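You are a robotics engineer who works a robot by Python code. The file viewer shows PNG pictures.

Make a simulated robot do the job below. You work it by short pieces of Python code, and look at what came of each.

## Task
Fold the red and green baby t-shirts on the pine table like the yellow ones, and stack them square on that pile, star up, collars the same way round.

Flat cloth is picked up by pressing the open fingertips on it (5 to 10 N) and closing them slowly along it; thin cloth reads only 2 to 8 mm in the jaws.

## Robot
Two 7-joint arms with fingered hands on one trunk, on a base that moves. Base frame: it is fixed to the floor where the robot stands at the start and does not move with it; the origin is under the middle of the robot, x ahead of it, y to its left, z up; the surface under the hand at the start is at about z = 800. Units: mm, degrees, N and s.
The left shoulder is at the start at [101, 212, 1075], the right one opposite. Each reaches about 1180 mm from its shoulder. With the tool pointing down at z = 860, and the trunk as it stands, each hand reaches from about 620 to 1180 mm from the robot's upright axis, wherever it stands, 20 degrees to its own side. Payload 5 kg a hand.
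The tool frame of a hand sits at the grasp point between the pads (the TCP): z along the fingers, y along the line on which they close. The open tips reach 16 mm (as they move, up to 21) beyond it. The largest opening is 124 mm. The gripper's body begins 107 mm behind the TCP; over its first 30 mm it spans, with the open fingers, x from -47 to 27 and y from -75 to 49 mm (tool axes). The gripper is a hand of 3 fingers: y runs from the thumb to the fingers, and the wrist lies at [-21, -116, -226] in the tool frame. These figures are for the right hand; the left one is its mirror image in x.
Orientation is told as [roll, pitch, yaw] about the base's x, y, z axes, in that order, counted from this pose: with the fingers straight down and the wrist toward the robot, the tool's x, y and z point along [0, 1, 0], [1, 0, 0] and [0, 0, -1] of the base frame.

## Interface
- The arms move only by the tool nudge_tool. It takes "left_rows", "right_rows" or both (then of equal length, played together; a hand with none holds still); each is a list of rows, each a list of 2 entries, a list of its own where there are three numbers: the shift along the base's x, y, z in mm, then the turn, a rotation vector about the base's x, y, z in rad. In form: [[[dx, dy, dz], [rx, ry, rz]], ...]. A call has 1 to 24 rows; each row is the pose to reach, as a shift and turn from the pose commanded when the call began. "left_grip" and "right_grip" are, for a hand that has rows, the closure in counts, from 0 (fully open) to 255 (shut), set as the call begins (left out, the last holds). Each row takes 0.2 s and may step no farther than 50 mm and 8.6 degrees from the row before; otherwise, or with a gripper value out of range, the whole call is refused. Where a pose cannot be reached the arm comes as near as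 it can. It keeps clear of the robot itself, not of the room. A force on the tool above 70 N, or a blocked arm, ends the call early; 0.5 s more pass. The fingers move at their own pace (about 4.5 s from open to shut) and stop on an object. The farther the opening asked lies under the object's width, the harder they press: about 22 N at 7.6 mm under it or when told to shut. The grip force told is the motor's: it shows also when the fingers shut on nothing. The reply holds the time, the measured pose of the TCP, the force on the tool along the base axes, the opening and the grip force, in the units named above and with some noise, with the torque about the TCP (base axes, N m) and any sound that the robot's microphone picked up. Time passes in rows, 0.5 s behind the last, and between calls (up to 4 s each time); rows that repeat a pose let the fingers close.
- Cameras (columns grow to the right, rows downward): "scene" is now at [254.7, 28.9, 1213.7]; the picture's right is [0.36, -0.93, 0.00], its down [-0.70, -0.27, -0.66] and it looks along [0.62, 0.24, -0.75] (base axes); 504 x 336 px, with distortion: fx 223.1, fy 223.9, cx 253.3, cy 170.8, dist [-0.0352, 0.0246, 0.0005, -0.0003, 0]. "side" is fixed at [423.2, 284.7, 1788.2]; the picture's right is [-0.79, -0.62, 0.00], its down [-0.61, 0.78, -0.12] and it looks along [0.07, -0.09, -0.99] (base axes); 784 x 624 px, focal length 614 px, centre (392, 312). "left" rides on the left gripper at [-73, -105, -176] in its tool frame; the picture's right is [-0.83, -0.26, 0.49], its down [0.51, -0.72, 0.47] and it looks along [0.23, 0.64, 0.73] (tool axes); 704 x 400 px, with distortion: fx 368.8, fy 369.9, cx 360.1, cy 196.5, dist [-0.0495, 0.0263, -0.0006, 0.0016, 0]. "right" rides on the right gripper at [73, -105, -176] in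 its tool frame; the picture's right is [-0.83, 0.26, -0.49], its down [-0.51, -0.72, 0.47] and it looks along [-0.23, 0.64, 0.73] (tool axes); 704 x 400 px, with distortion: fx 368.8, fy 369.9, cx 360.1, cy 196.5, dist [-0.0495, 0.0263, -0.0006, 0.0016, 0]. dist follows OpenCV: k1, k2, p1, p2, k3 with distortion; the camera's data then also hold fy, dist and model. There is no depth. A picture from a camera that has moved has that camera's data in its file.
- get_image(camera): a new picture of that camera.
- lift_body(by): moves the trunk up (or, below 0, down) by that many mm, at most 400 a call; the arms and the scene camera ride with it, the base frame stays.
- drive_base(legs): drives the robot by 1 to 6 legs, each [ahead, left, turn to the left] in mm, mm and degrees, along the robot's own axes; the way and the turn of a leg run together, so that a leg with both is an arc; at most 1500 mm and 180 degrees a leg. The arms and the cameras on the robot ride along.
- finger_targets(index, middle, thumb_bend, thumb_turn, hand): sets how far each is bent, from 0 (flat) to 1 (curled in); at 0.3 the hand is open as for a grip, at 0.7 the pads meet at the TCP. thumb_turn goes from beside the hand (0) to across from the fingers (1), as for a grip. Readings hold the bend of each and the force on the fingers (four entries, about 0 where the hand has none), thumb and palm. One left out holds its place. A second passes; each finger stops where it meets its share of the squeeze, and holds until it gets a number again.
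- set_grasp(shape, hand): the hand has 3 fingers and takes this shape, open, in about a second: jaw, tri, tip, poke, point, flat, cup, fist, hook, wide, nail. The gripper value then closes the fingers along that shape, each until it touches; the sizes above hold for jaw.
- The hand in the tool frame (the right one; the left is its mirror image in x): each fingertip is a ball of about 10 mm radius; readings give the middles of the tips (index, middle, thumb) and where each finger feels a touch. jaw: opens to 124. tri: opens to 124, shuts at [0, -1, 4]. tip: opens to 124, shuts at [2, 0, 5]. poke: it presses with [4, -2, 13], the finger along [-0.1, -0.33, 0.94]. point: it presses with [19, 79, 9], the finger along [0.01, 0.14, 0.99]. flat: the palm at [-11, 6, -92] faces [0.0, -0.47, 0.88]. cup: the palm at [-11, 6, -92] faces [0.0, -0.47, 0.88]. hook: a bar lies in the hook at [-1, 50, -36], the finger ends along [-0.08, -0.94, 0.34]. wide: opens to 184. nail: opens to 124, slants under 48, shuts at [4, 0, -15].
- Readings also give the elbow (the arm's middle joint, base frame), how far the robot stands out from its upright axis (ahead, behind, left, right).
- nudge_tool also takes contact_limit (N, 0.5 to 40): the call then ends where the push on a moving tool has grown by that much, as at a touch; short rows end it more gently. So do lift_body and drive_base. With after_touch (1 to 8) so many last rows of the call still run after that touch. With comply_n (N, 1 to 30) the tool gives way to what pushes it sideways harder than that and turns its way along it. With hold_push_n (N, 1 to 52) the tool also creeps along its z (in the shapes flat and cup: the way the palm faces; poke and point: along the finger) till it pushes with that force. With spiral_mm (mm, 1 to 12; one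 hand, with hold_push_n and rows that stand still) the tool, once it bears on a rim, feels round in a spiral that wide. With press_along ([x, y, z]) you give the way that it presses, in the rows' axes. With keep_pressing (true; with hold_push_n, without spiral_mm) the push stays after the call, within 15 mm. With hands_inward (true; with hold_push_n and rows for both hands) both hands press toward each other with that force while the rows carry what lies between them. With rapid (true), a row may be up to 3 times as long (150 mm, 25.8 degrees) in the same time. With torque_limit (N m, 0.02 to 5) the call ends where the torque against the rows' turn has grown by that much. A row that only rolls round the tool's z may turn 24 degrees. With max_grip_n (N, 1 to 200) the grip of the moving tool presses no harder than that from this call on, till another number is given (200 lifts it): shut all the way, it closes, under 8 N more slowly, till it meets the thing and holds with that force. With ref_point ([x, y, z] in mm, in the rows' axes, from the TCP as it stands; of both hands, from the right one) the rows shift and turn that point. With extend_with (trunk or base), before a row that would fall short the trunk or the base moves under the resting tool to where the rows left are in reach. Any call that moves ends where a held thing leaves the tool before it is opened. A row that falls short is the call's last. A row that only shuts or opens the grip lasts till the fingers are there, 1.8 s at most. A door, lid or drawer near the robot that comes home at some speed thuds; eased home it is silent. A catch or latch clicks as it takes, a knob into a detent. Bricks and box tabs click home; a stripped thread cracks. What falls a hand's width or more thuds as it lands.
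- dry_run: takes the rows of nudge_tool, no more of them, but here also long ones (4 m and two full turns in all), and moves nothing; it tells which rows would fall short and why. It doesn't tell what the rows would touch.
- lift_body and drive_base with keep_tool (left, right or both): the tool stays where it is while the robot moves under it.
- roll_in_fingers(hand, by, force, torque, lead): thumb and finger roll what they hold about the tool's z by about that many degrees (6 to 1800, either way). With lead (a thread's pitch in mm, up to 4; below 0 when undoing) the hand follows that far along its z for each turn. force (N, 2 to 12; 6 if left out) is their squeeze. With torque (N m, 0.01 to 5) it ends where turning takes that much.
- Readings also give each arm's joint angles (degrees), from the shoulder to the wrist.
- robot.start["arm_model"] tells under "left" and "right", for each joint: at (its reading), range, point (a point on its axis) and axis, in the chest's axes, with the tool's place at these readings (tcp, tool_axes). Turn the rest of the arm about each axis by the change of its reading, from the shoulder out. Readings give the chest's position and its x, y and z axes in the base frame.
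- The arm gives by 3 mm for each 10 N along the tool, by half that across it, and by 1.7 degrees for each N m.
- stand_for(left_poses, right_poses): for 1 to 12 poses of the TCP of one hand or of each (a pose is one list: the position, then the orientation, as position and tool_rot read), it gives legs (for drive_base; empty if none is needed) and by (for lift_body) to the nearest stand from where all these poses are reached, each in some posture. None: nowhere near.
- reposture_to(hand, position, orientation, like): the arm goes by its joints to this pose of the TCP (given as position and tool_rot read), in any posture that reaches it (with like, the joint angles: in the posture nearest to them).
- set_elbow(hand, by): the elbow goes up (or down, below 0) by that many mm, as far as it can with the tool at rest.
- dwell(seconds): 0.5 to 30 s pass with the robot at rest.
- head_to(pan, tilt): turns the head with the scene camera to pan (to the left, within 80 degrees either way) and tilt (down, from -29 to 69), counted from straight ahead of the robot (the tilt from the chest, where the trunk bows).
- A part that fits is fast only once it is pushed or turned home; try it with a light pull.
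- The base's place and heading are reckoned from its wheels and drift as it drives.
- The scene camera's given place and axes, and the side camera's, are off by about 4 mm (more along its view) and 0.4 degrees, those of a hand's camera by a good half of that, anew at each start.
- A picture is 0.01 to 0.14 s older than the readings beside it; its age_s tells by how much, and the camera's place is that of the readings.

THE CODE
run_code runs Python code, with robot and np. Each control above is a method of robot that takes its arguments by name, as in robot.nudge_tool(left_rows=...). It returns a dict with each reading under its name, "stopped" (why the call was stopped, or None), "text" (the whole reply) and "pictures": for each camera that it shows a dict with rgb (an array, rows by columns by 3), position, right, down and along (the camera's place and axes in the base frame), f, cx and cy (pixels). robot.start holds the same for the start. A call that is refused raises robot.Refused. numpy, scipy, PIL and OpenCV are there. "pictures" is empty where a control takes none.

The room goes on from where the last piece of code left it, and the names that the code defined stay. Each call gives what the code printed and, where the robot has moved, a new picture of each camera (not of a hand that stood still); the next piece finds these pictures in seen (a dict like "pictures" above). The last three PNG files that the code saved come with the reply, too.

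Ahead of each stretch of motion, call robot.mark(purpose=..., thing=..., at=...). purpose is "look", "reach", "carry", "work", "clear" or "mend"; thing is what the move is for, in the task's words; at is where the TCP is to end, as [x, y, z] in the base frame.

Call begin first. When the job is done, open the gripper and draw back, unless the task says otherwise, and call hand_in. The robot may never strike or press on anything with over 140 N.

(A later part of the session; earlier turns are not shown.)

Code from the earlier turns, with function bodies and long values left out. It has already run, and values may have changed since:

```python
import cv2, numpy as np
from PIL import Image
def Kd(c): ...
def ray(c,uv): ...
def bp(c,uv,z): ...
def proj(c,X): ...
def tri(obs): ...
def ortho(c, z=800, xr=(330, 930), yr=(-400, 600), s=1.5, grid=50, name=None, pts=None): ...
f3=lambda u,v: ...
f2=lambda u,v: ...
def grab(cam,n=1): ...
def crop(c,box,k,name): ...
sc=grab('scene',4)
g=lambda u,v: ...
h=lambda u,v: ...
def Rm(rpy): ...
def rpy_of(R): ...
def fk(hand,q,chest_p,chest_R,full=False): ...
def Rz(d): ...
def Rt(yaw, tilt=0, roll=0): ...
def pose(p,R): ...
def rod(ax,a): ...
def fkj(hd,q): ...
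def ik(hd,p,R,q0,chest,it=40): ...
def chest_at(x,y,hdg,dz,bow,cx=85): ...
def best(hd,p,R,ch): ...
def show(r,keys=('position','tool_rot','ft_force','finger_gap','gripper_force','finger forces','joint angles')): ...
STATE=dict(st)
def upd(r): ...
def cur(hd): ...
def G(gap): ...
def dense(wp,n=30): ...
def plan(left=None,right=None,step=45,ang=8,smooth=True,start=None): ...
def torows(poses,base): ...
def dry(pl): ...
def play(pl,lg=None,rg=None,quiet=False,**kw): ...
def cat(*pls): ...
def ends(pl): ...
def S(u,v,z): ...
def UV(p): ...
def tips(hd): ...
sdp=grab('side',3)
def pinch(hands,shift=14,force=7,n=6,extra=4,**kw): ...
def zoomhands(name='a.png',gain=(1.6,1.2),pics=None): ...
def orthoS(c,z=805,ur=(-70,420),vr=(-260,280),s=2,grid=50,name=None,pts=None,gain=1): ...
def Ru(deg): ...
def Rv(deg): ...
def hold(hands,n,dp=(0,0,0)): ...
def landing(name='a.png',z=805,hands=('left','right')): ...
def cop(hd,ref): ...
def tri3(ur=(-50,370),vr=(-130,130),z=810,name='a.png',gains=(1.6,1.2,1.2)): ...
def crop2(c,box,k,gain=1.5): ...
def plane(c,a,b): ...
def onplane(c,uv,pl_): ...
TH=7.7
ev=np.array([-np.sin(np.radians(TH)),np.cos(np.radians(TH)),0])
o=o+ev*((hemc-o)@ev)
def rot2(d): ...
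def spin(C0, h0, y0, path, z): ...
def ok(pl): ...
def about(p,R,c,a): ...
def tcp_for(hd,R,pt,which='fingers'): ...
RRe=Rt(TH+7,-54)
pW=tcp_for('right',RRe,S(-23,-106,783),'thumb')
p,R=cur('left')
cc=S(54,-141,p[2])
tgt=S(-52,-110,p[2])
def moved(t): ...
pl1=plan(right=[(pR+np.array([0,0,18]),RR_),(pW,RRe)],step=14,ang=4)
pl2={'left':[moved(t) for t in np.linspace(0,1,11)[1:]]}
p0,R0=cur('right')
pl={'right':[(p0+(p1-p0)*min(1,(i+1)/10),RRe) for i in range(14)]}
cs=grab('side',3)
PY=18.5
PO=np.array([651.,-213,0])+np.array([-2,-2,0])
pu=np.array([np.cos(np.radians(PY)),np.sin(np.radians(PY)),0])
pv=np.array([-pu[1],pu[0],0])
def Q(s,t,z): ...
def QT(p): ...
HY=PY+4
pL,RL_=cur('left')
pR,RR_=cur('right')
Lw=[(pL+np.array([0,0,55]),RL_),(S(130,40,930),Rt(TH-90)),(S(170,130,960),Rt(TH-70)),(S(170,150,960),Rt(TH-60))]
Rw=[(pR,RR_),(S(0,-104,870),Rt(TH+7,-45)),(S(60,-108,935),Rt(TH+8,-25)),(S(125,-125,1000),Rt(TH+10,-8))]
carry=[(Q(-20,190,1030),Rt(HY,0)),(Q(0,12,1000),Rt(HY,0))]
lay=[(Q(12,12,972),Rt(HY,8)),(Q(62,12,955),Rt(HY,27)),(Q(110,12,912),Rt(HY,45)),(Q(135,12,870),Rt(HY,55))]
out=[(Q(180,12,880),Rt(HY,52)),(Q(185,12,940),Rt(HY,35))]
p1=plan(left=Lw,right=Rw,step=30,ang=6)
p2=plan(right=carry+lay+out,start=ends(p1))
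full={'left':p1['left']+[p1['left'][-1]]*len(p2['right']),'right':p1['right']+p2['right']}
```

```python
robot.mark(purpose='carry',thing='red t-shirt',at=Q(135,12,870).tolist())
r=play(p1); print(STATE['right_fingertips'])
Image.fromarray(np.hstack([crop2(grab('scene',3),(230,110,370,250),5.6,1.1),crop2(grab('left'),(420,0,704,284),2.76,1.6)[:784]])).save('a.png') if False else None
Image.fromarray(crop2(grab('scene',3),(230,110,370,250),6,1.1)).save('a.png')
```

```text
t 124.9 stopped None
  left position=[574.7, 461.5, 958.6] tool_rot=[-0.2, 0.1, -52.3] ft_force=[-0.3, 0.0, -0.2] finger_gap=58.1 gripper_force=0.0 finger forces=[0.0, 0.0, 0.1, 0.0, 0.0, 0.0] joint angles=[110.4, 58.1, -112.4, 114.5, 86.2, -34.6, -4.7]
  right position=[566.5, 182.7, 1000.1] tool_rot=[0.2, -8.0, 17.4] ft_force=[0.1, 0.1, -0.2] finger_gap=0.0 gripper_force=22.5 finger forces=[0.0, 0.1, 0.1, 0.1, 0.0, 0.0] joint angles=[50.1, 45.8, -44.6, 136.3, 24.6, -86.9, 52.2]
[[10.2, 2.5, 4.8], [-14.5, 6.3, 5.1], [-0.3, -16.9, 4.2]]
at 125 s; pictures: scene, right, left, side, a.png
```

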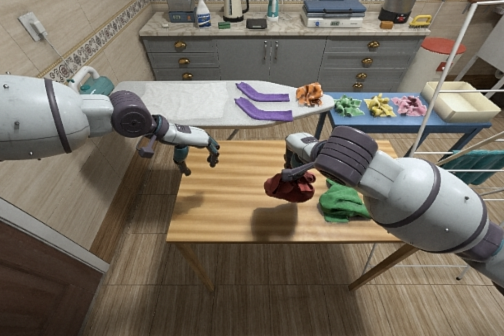

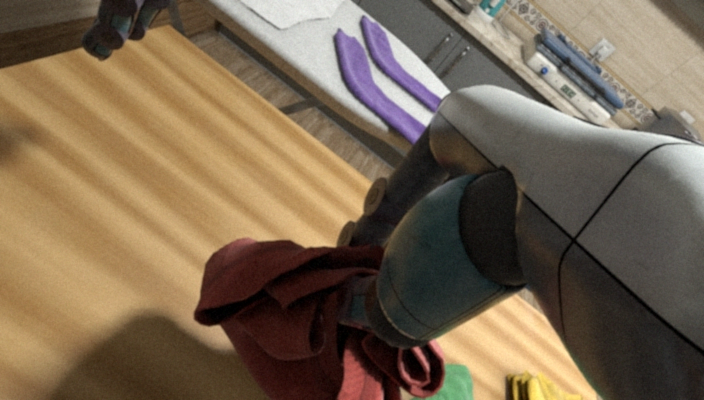

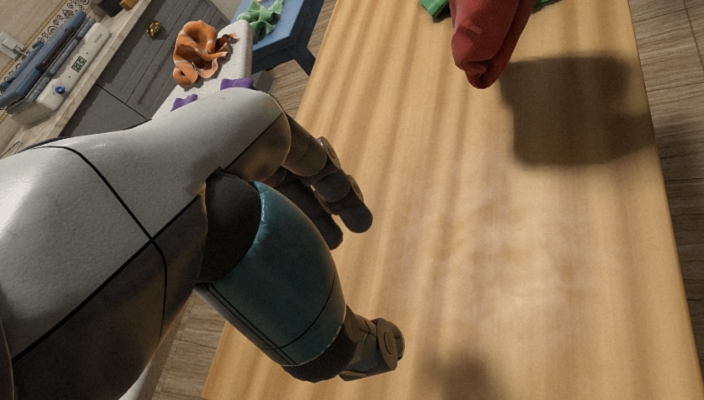

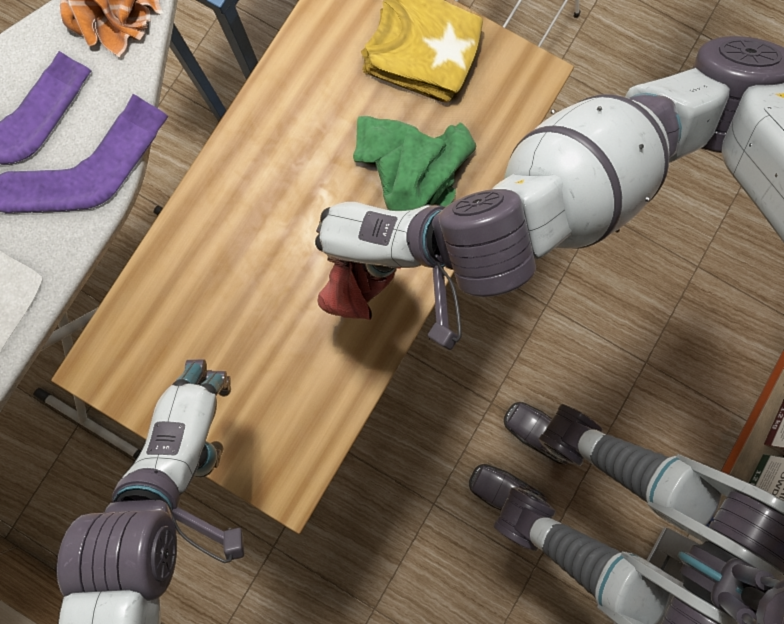

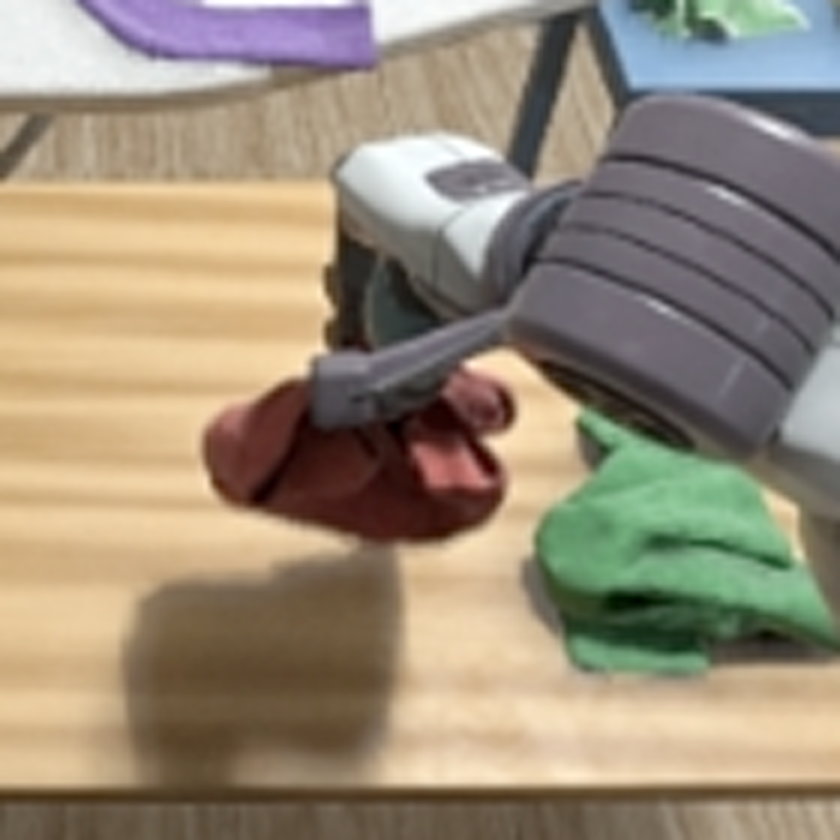

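```python
pln=(ev,ev@S(0,-45,0)); b_=onplane(seen['left'],(482,86),pln); print('bottom left',b_,UV(b_),'tcp',UV(cur('right')[0]))
pl=plan(right=[(Q(-30,190,1030),Rt(HY,0)),(Q(-15,12,1005),Rt(HY,3))],step=32,ang=6)
if ok(pl):
    r=play(pl); print(STATE['right_elbow'],STATE['right_fingertips'])
    cn=grab('scene',4); cl=grab('left',3)
    Image.fromarray(crop2(cn,(320,110,460,250),6,1.1)).save('a.png')
```

```text
bottom left [556. 263. 890.] [125.19888798 -44.83603087] tcp [ 124.84512088 -125.81883676]
dry: every row is in reach
right fingertips at the last pose, as now bent (base frame): [[629.0, -198.0, 999.0], [642.0, -220.0, 999.0], [615.0, -215.0, 1000.0]]
t 131.5 stopped None
  left position=[574.8, 462.5, 958.8] tool_rot=[-0.2, 0.1, -52.3] ft_force=[-0.4, 0.1, -0.1] finger_gap=58.1 gripper_force=0.1 finger forces=[0.0, 0.0, 0.0, 0.0, 0.0, 0.0] joint angles=[110.3, 58.1, -112.4, 114.5, 86.3, -34.5, -4.8]
  right position=[630.6, -208.3, 1004.1] tool_rot=[0.0, 2.7, 22.6] ft_force=[0.3, 0.3, -0.2] finger_gap=0.0 gripper_force=21.2 finger forces=[0.0, 0.1, 0.0, 0.0, 0.0, 0.0] joint angles=[34.3, 91.2, -29.8, 112.2, 80.3, -43.8, 10.2]
[150.1, -451.0, 1331.1] [[10.2, 2.5, 4.8], [-15.0, 5.2, 4.9], [-0.3, -16.9, 4.2]]
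at 132 s; pictures: scene, right, side, a.png
```

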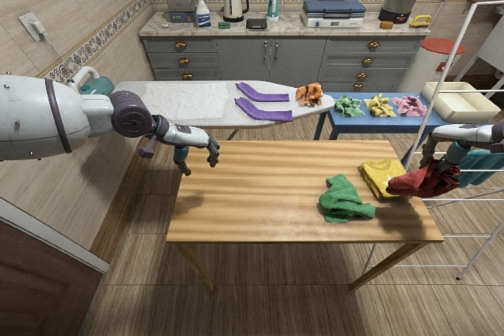

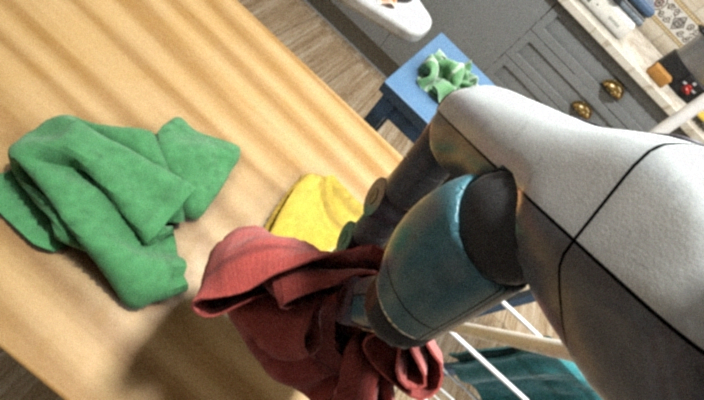

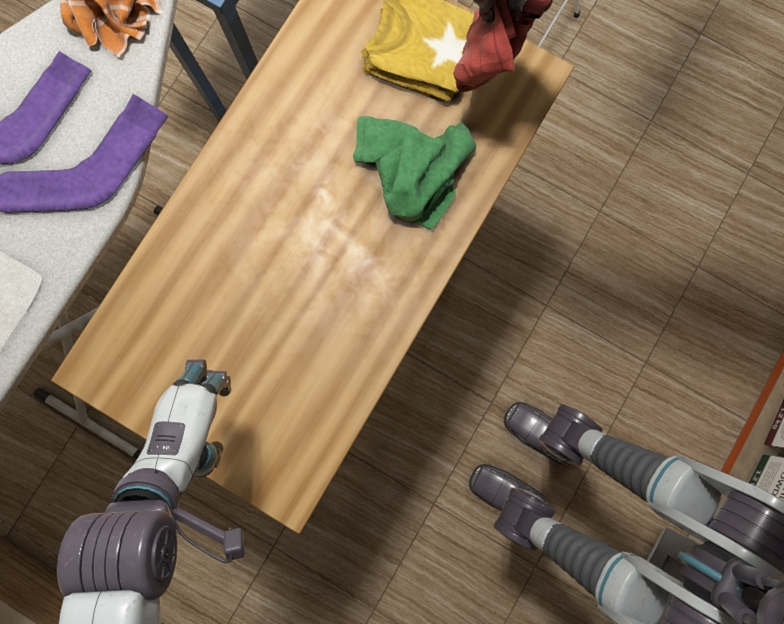

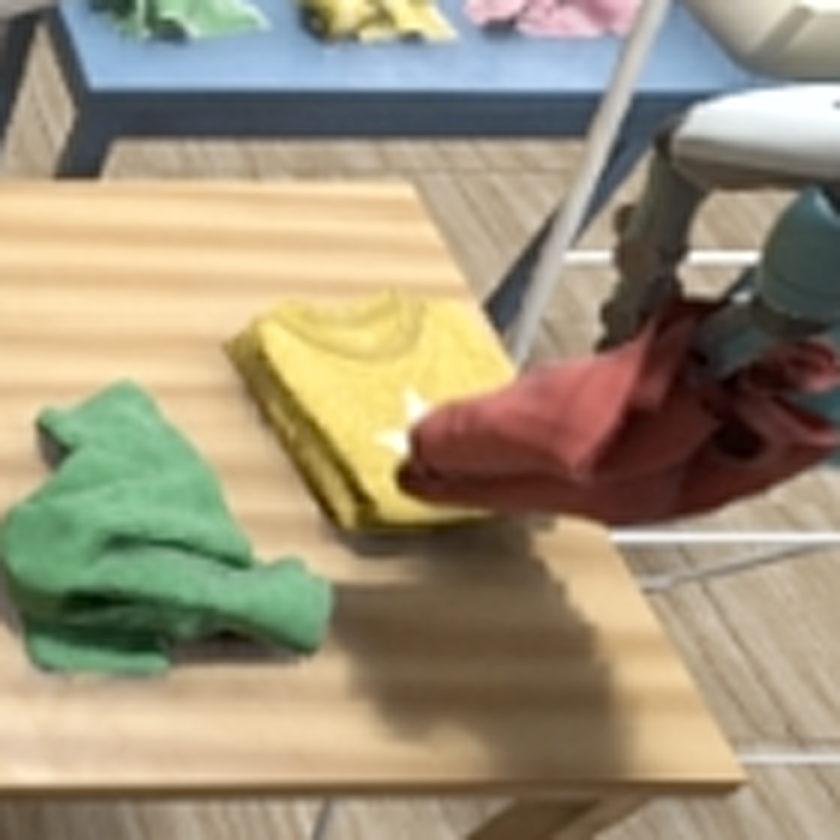

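```python
cs=grab('side',3)
X,_=tri([(cn,(386.3,189.5)),(cs,(461,90))]); print(X,_,QT(X))
X2,_=tri([(cn,(382.7,196)),(sdp,(456,92))]); print(X2,_,QT(X2))
print(QT(cur('right')[0]))
Image.fromarray(crop2(cs,(400,0,580,130),7,1.3)).save('a.png')
Image.fromarray(np.hstack([ortho(grab('right',2),836,(580,860),(-300,-40),2.8,20),ortho(sdp,836,(580,860),(-300,-40),2.8,20)])).save('b.png')
Image.fromarray(crop2(grab('right',3),(0,90,260,330),5,1.1)).save('c.png')
gview=grab('right',4)
```

```text
[ 614.9 -127.5  900.1] [0.5 0.5] [-4.57367921 93.79840861]
[ 632.2 -146.8  840.2] [1.3 1.3] [ 5.70834016 70.00639151]
[-15.32321406  12.19217417]
at 133 s; pictures: a.png, b.png, c.png
```

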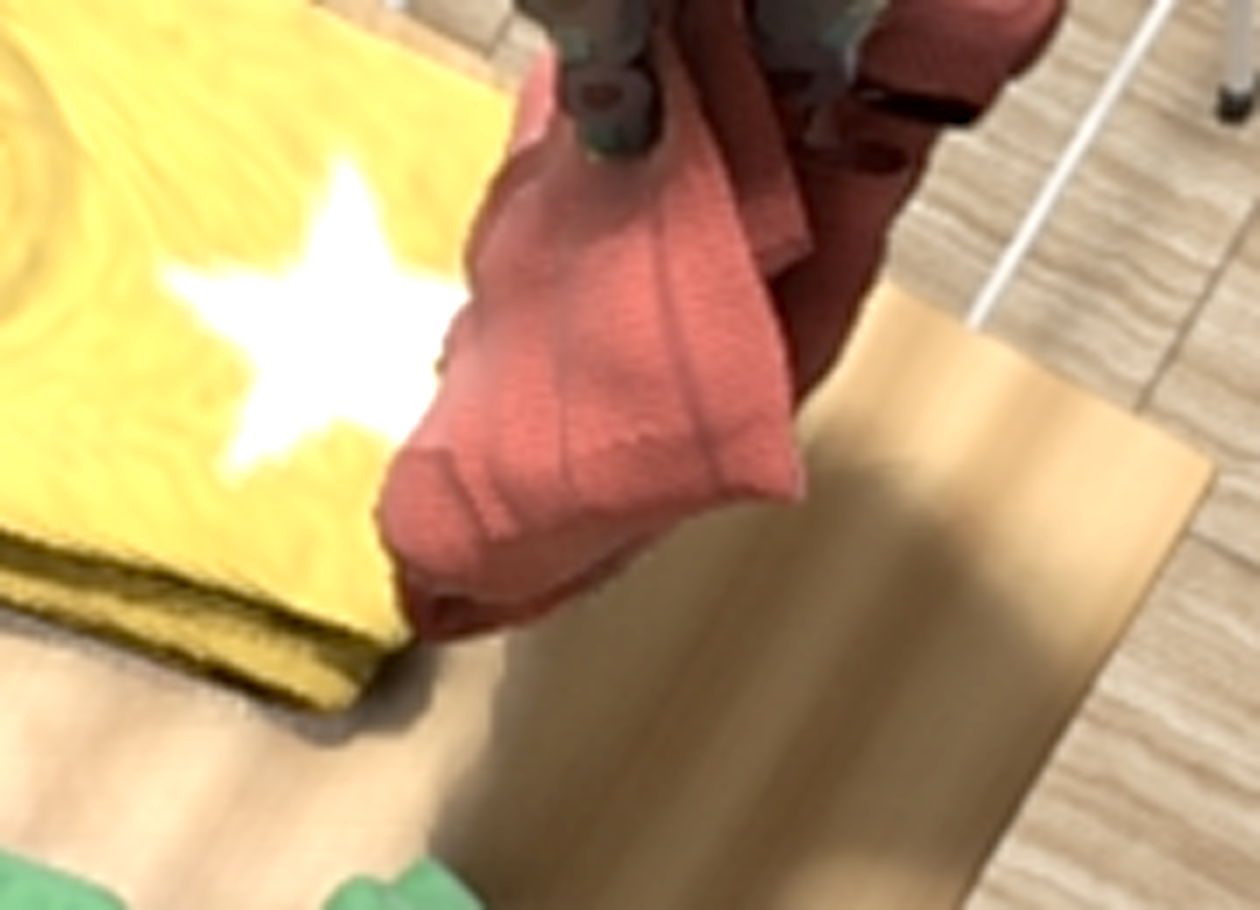

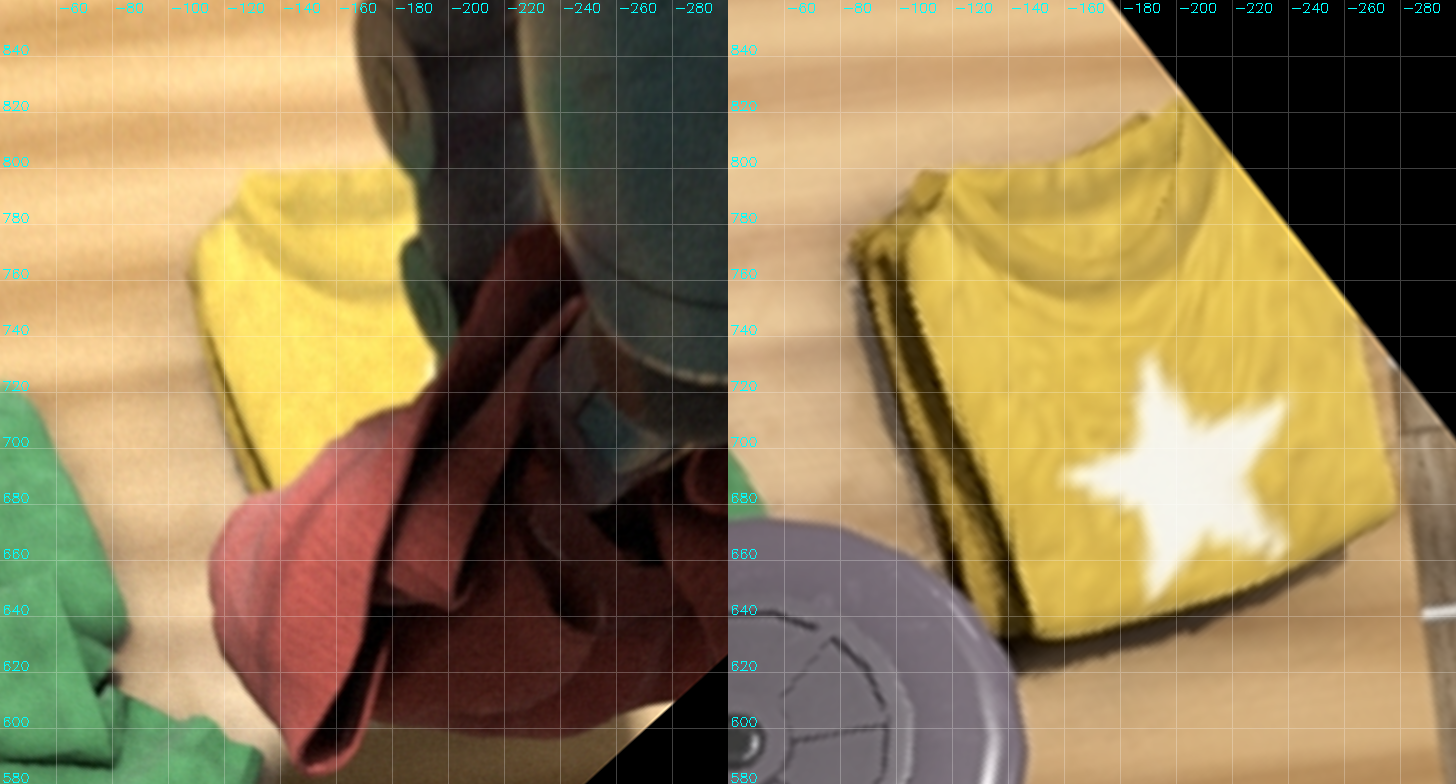

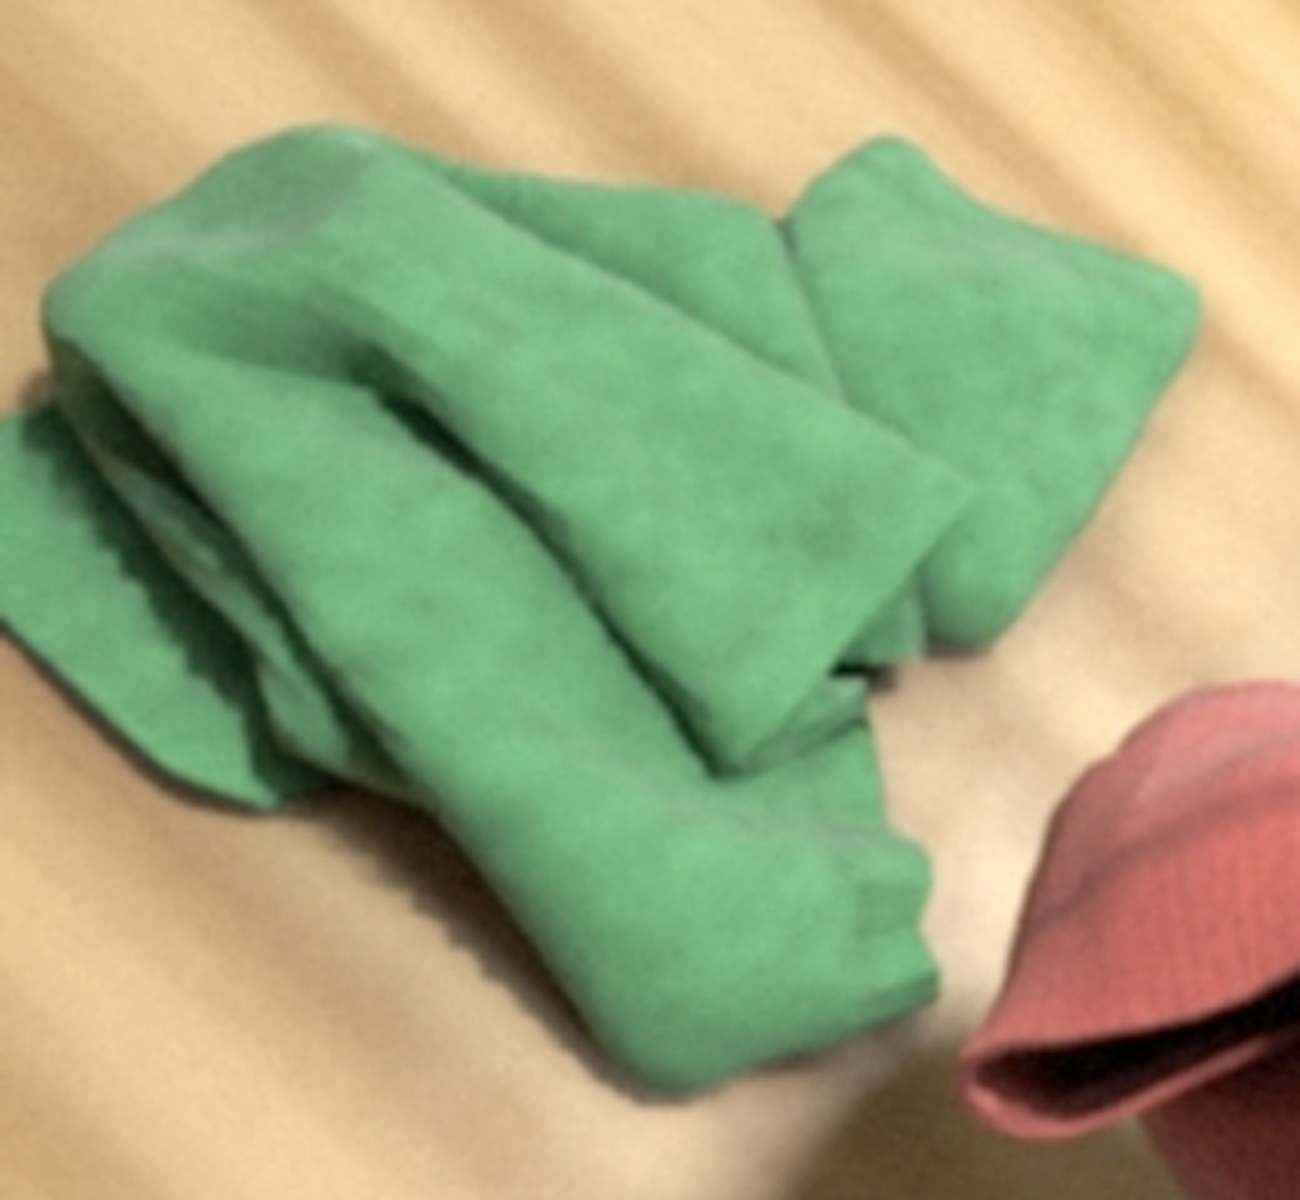

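```python
HY=27
lay=[(Q(2,-16,978),Rt(HY,5)),(Q(40,-10,956),Rt(HY,20)),(Q(86,-2,922),Rt(HY,38)),(Q(117,3,890),Rt(HY,50)),(Q(128,5,876),Rt(HY,55))]
pl=plan(right=lay,step=15,ang=5)
if ok(pl):
    r=play(pl); print(STATE['right_elbow'])
    cs=grab('side',3); cn=grab('scene',4)
    Image.fromarray(np.hstack([ortho(cs,858,(580,860),(-300,-40),2.8,20),ortho(cn,858,(580,860),(-300,-40),2.8,20)])).save('b.png')
    Image.fromarray(crop2(cs,(340,0,520,130),7,1.0)).save('a.png')
```

```text
dry: every row is in reach
right fingertips at the last pose, as now bent (base frame): [[762.0, -162.0, 871.0], [775.0, -184.0, 869.0], [757.0, -176.0, 887.0]]
t 136.2 stopped None
  left position=[574.6, 461.8, 959.4] tool_rot=[-0.2, 0.1, -52.4] ft_force=[-0.3, 0.0, -0.2] finger_gap=58.1 gripper_force=0.0 finger forces=[0.0, 0.0, 0.0, 0.0, 0.0, 0.1] joint angles=[110.3, 58.1, -112.4, 114.5, 86.3, -34.6, -4.8]
  right position=[768.8, -169.6, 876.8] tool_rot=[-0.3, 55.3, 26.8] ft_force=[0.3, 0.3, 0.4] finger_gap=0.0 gripper_force=21.9 finger forces=[0.1, 0.0, 0.0, 0.1, 0.0, 0.0] joint angles=[78.0, 36.0, -53.9, 45.9, 56.0, -103.4, -16.2]
[448.1, -187.9, 1150.0]
at 137 s; pictures: scene, right, side, b.png, a.png
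```

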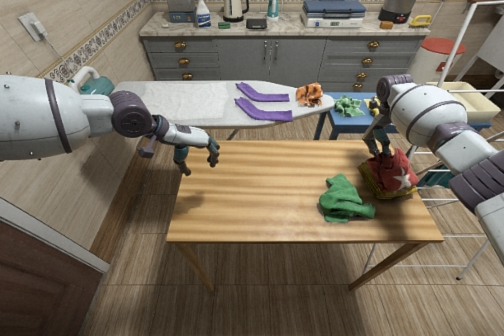

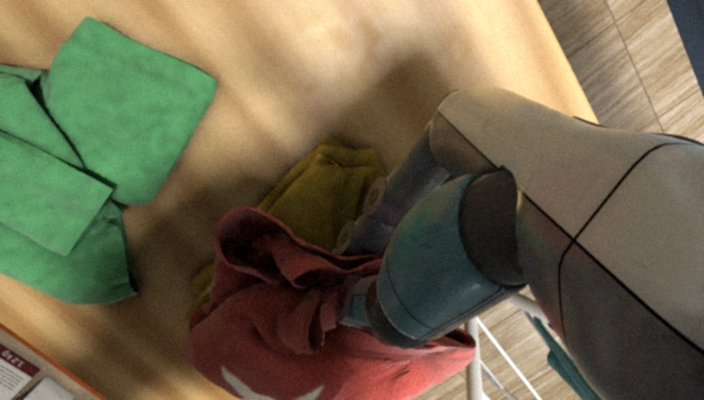

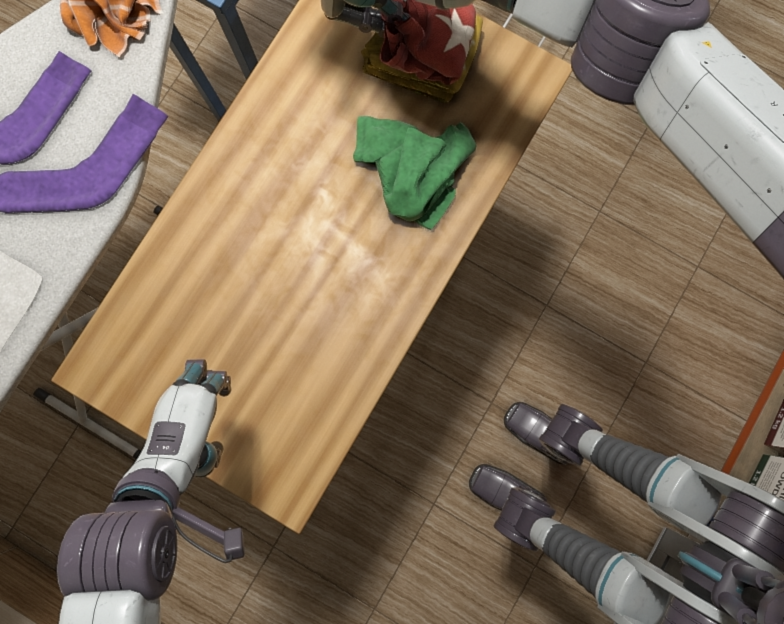

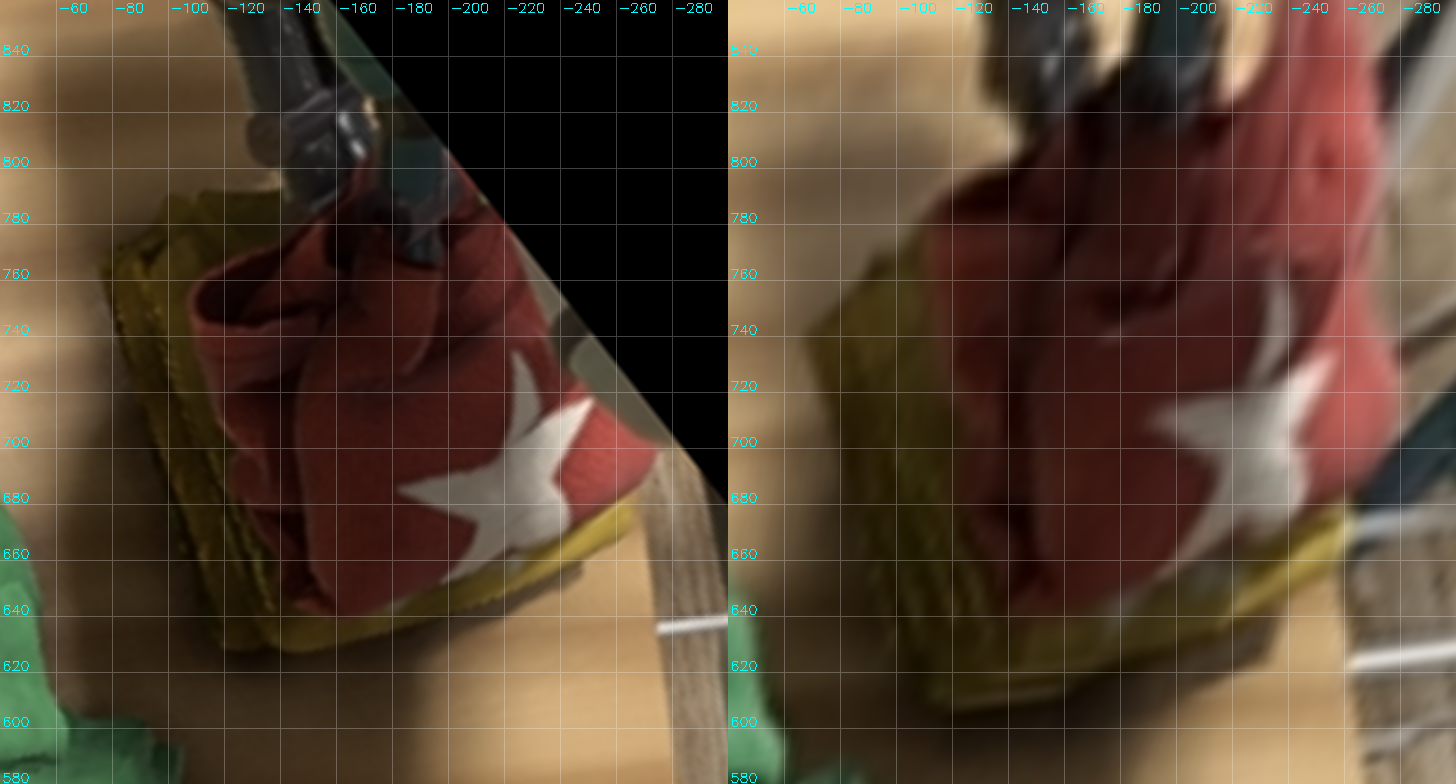

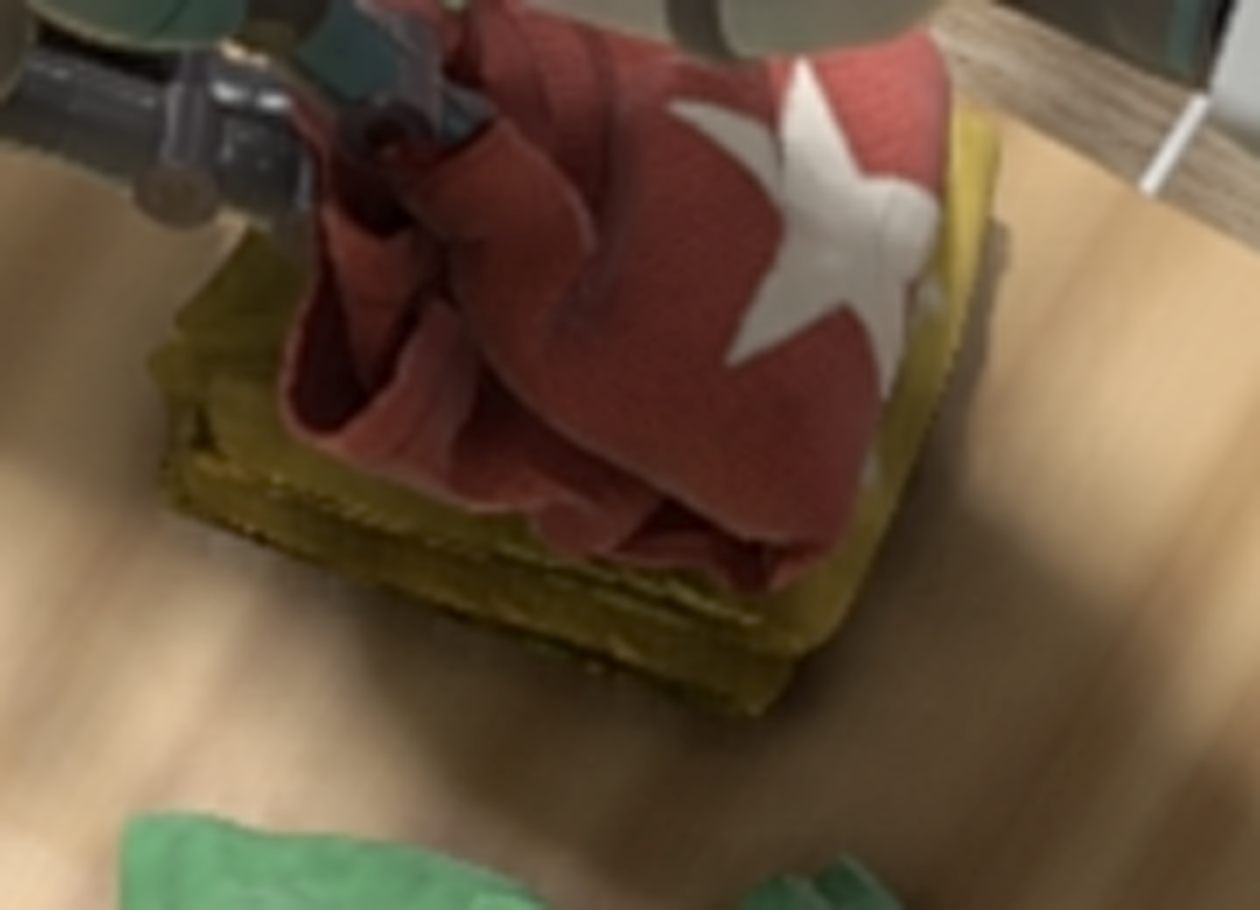

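```python
p0=plan(right=[(Q(127,10,868),Rt(24,57))],step=6,ang=3)
p1={'right':[(p0['right'][-1][0]+np.array([0,0,3*(i+1)/6]),p0['right'][-1][1]) for i in range(6)]}
p2=plan(right=[(Q(180,10,878),Rt(23,54)),(Q(195,25,945),Rt(25,35)),(Q(130,60,985),Rt(30,5))],step=22,ang=7,start=ends(p1))
if ok(cat(p0,p1,p2)):
    r=play(p0,quiet=True)
    robot.mark(purpose='clear',thing='red t-shirt',at=Q(130,60,985).tolist())
    r=play(cat(p1,p2),rg=G(34)); print(STATE['right_elbow'])
    cs=grab('side',3); cn=grab('scene',4); cr_=grab('right',3)
    Image.fromarray(np.hstack([ortho(cs,858,(580,860),(-300,-40),2.8,20),ortho(cn,858,(580,860),(-300,-40),2.8,20)])).save('b.png')
    Image.fromarray(crop2(cs,(340,0,520,130),7,1.0)).save('a.png')
```

```text
dry: every row is in reach
right fingertips at the last pose, as now bent (base frame): [[750.0, -107.0, 979.0], [764.0, -128.0, 980.0], [738.0, -126.0, 981.0]]
t 146.7 stopped None
  left position=[575.0, 462.1, 958.2] tool_rot=[-0.3, 0.2, -52.3] ft_force=[-0.1, 0.1, -0.4] finger_gap=58.1 gripper_force=0.0 finger forces=[0.0, 0.0, 0.1, 0.1, 0.0, 0.1] joint angles=[110.2, 58.0, -112.5, 114.4, 86.3, -34.5, -4.8]
  right position=[752.4, -117.7, 984.4] tool_rot=[-0.3, 5.2, 29.6] ft_force=[0.3, -0.1, 0.1] finger_gap=32.1 gripper_force=0.2 finger forces=[0.1, 0.1, 0.0, 0.0, 0.0, 0.0] joint angles=[54.7, 61.2, -32.4, 96.5, 68.4, -68.7, -0.8]
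[282.0, -364.0, 1151.0]
at 147 s; pictures: scene, right, side, b.png, a.png
```

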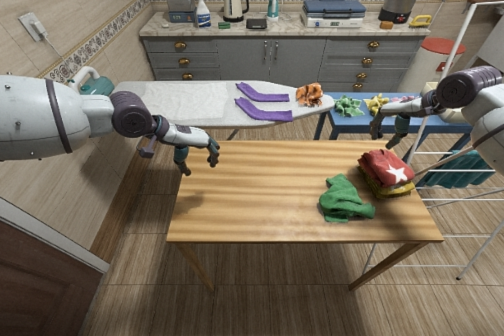

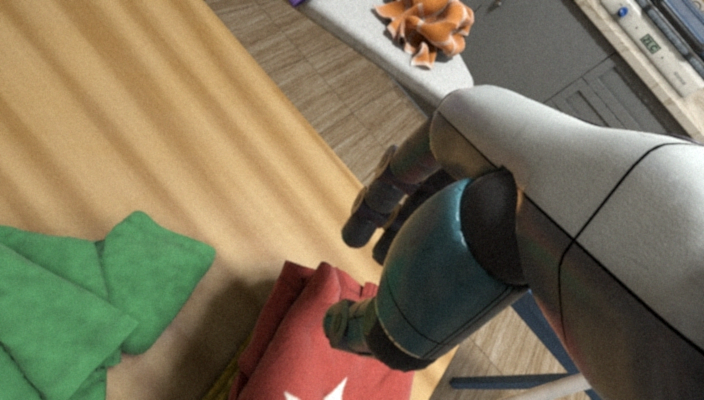

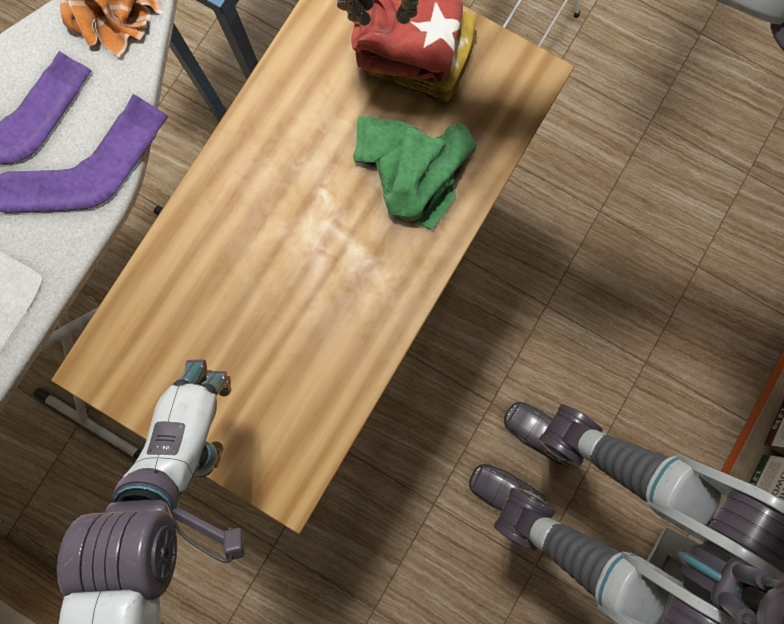

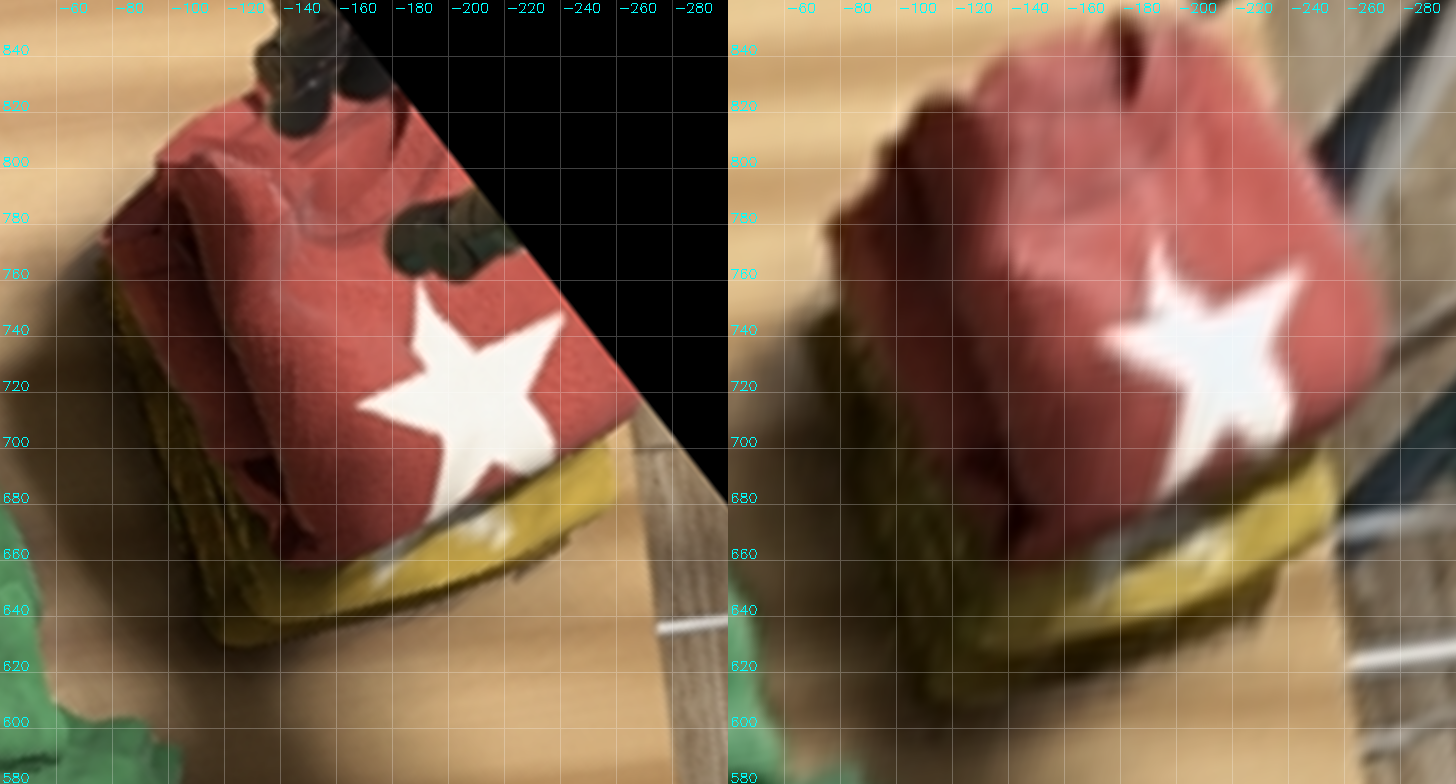

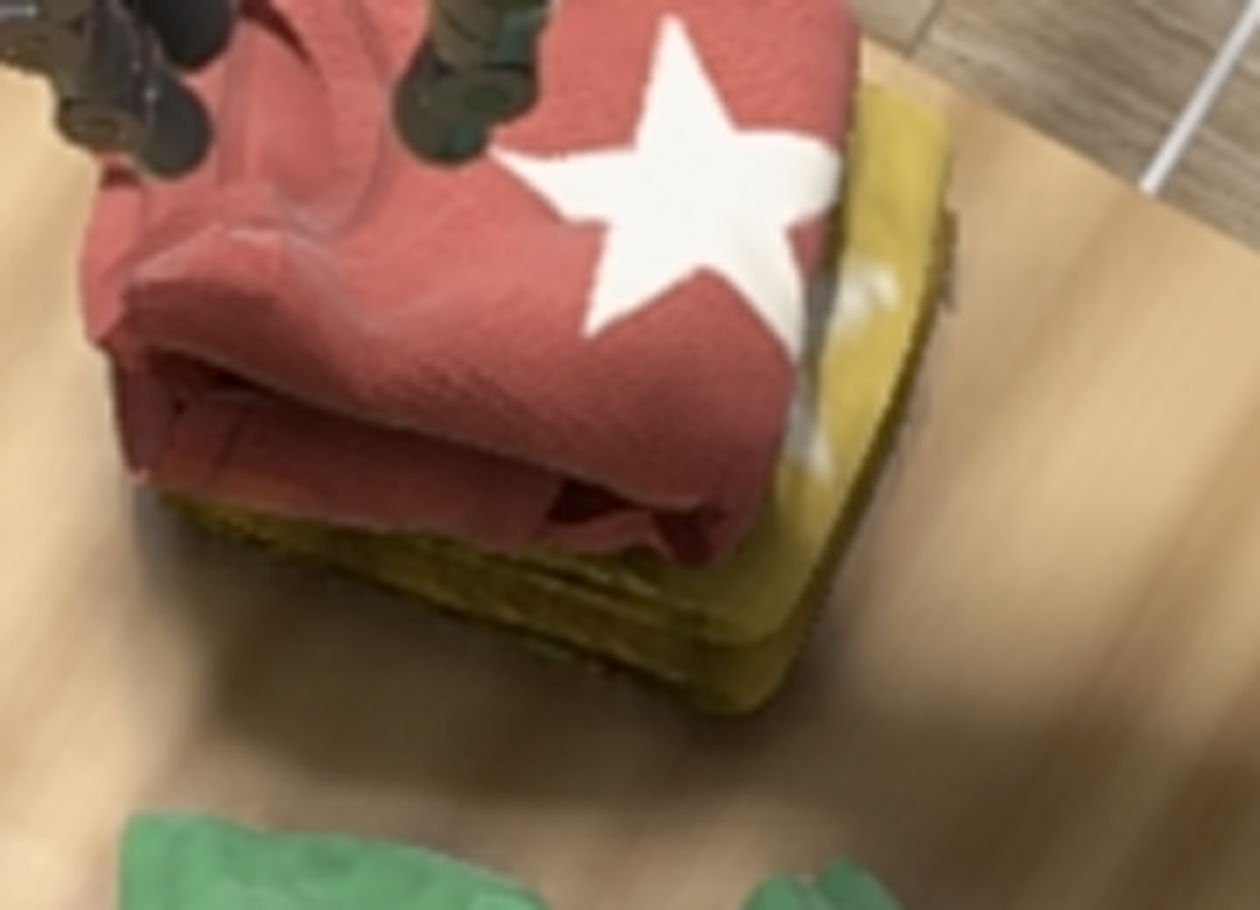

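```python
def star(c,box,thr=None):
    im=c['rgb'][box[1]:box[3],box[0]:box[2]].astype(float); m=im.min(2); t=thr or (m.max()*0.75)
    msk=(m>t).astype(np.uint8); n,lab,stt,cen=cv2.connectedComponentsWithStats(msk); k=1+np.argmax(stt[1:,4]); return cen[k]+box[:2]
a_=star(cs,(405,0,462,55)); b_=star(cn,(384,160,412,188)); X,e=tri([(cs,a_),(cn,b_)]); print('red star',X,e,QT(X))
a_=star(sdp,(420,25,475,75)); b_=star(sc,(395,155,445,195)); X,e=tri([(sdp,a_),(sc,b_)]); print('yellow star',X,e,QT(X))
for n,uv,z in [('red NL',(441,80),850),('red NR',(463,4),855),('red FL low',(359,67),845),('red FL top',(357,45),868),('y NL',(448,91.5),832),('y NR',(475.4,15.7),832),('y0 NL',(446.4,101.7),812)]:
    print(n,QT(bp(cs,uv,z)).round(0))
def orthoQ(c,z,name=None,s=3,sr=(-40,220),tr=(-120,120),gain=1):
    global o,TH
    so,sT=o,TH; o,TH=PO,PY
    try: im=orthoS(c,z,ur=sr,vr=tr,s=s,grid=20,gain=gain,name=name)
    finally: o,TH=so,sT
    return im
Image.fromarray(np.hstack([orthoQ(cs,862),orthoQ(cr_,862)])).save('a.png')
```

```text
red star [ 710.1 -197.4  880.3] [0.4 0.4] [63.52713729 -2.69681817]
yellow star [ 689.2 -203.9  837. ] [1.1 1.1] [41.64469263 -2.22925461]
red NL [34. 63.]
red NR [ 42. -70.]
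red FL low [167.  84.]
red FL top [177.  62.]
y NL [18. 68.]
y NR [ 19. -72.]
y0 NL [16. 76.]
at 147 s; pictures: a.png
```

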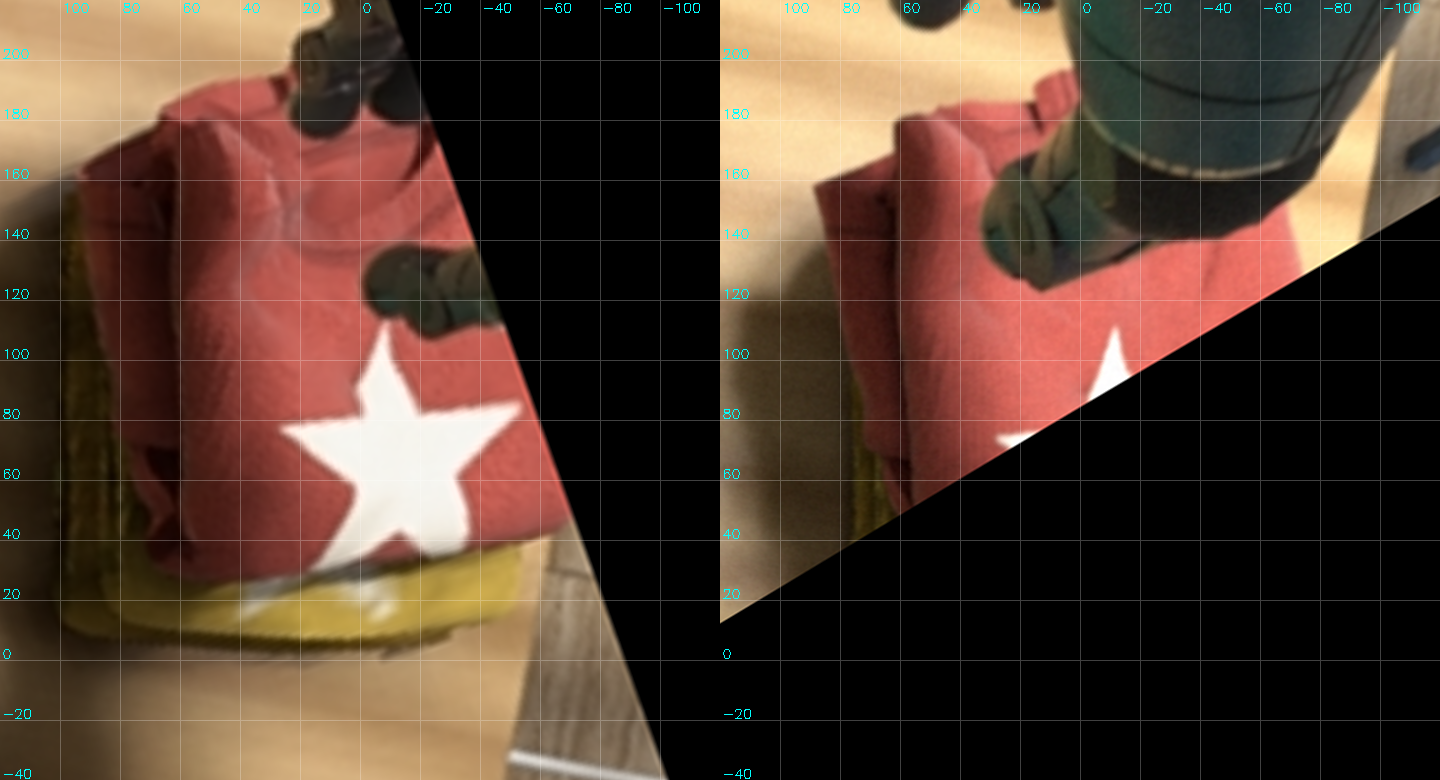

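```python
def two(th,fi,t,yaw):
    # thumb and finger tip middles as (s,z) in the pile frame -> pose and gap
    a=Q(th[0],t,th[1]); b=Q(fi[0],t,fi[1]); D=np.linalg.norm(b-a); tl=-np.degrees(np.arctan2(fi[1]-th[1],fi[0]-th[0]))
    R=Rt(yaw,tl); return ((a+b)/2-R[:,2]*4,R),D-21
A,gA=two((-1,821),(66,868),-8,PY); Bp,gB=two((1,821),(50,862),-8,PY-2); Cp,gC=two((0,818),(47,848),-8,PY-2); print(gA,gB,gC)
up=lambda P_,d:(P_[0]+np.array([0,0,d]),P_[1])
pl=plan(right=[(Q(50,15,950),Rt(PY+4,-20)),up(A,45),A],step=22,ang=6)
if ok(pl):
    robot.mark(purpose='mend',thing='red t-shirt, square on the pile',at=A[0].tolist())
    r=play(pl,rg=G(gA)); print([QT(t).round(0).tolist() for t in tips('right')],tips('right')[:,2].round(0))
    r=play(plan(right=[Bp],step=2.6,ang=1.5),rg=G(gB)); print([QT(t).round(0).tolist() for t in tips('right')],tips('right')[:,2].round(0))
    cs=grab('side',3); Image.fromarray(crop2(cs,(340,0,520,130),7,1.2)).save('a.png')
```

```text
60.84130986244047 42.89053137985317 34.758407437802624
dry: every row is in reach
right fingertips at the last pose, as now bent (base frame): [[702.0, -195.0, 860.0], [709.0, -218.0, 859.0], [662.0, -219.0, 829.0]]
t 150.0 stopped None
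  left position=[575.0, 462.0, 958.7] tool_rot=[-0.2, 0.2, -52.3] ft_force=[-0.5, 0.0, -0.3] finger_gap=58.1 gripper_force=0.1 finger forces=[0.1, 0.0, 0.0, 0.1, 0.0, 0.0] joint angles=[110.4, 58.1, -112.4, 114.5, 86.3, -34.6, -4.8]
  right position=[680.9, -212.0, 848.6] tool_rot=[-0.1, -35.2, 19.1] ft_force=[-0.2, -0.2, 0.2] finger_gap=58.8 gripper_force=0.2 finger forces=[0.0, 0.0, 0.0, 0.1, 0.0, 0.1] joint angles=[-2.7, 63.9, -3.0, 100.6, 21.4, -0.1, 38.4]
[[67.0, 2.0], [68.0, -24.0], [0.0, -9.0]] [867. 868. 821.]
t 152.1 stopped None
  left position=[575.0, 462.0, 958.6] tool_rot=[-0.2, 0.2, -52.3] ft_force=[-0.5, 0.0, -0.3] finger_gap=58.1 gripper_force=0.1 finger forces=[0.0, 0.0, 0.0, 0.0, 0.0, 0.0] joint angles=[110.4, 58.1, -112.4, 114.5, 86.3, -34.6, -4.8]
  right position=[673.4, -215.2, 844.3] tool_rot=[-0.3, -39.9, 16.6] ft_force=[0.6, -0.4, 0.7] finger_gap=44.4 gripper_force=0.1 finger forces=[0.1, 0.1, 0.0, 0.1, 0.0, 0.1] joint angles=[-5.3, 56.4, 2.7, 101.0, 18.4, 1.3, 35.3]
[[51.0, -0.0], [49.0, -24.0], [1.0, -8.0]] [860. 861. 821.]
at 152 s; pictures: scene, right, side, a.png
```

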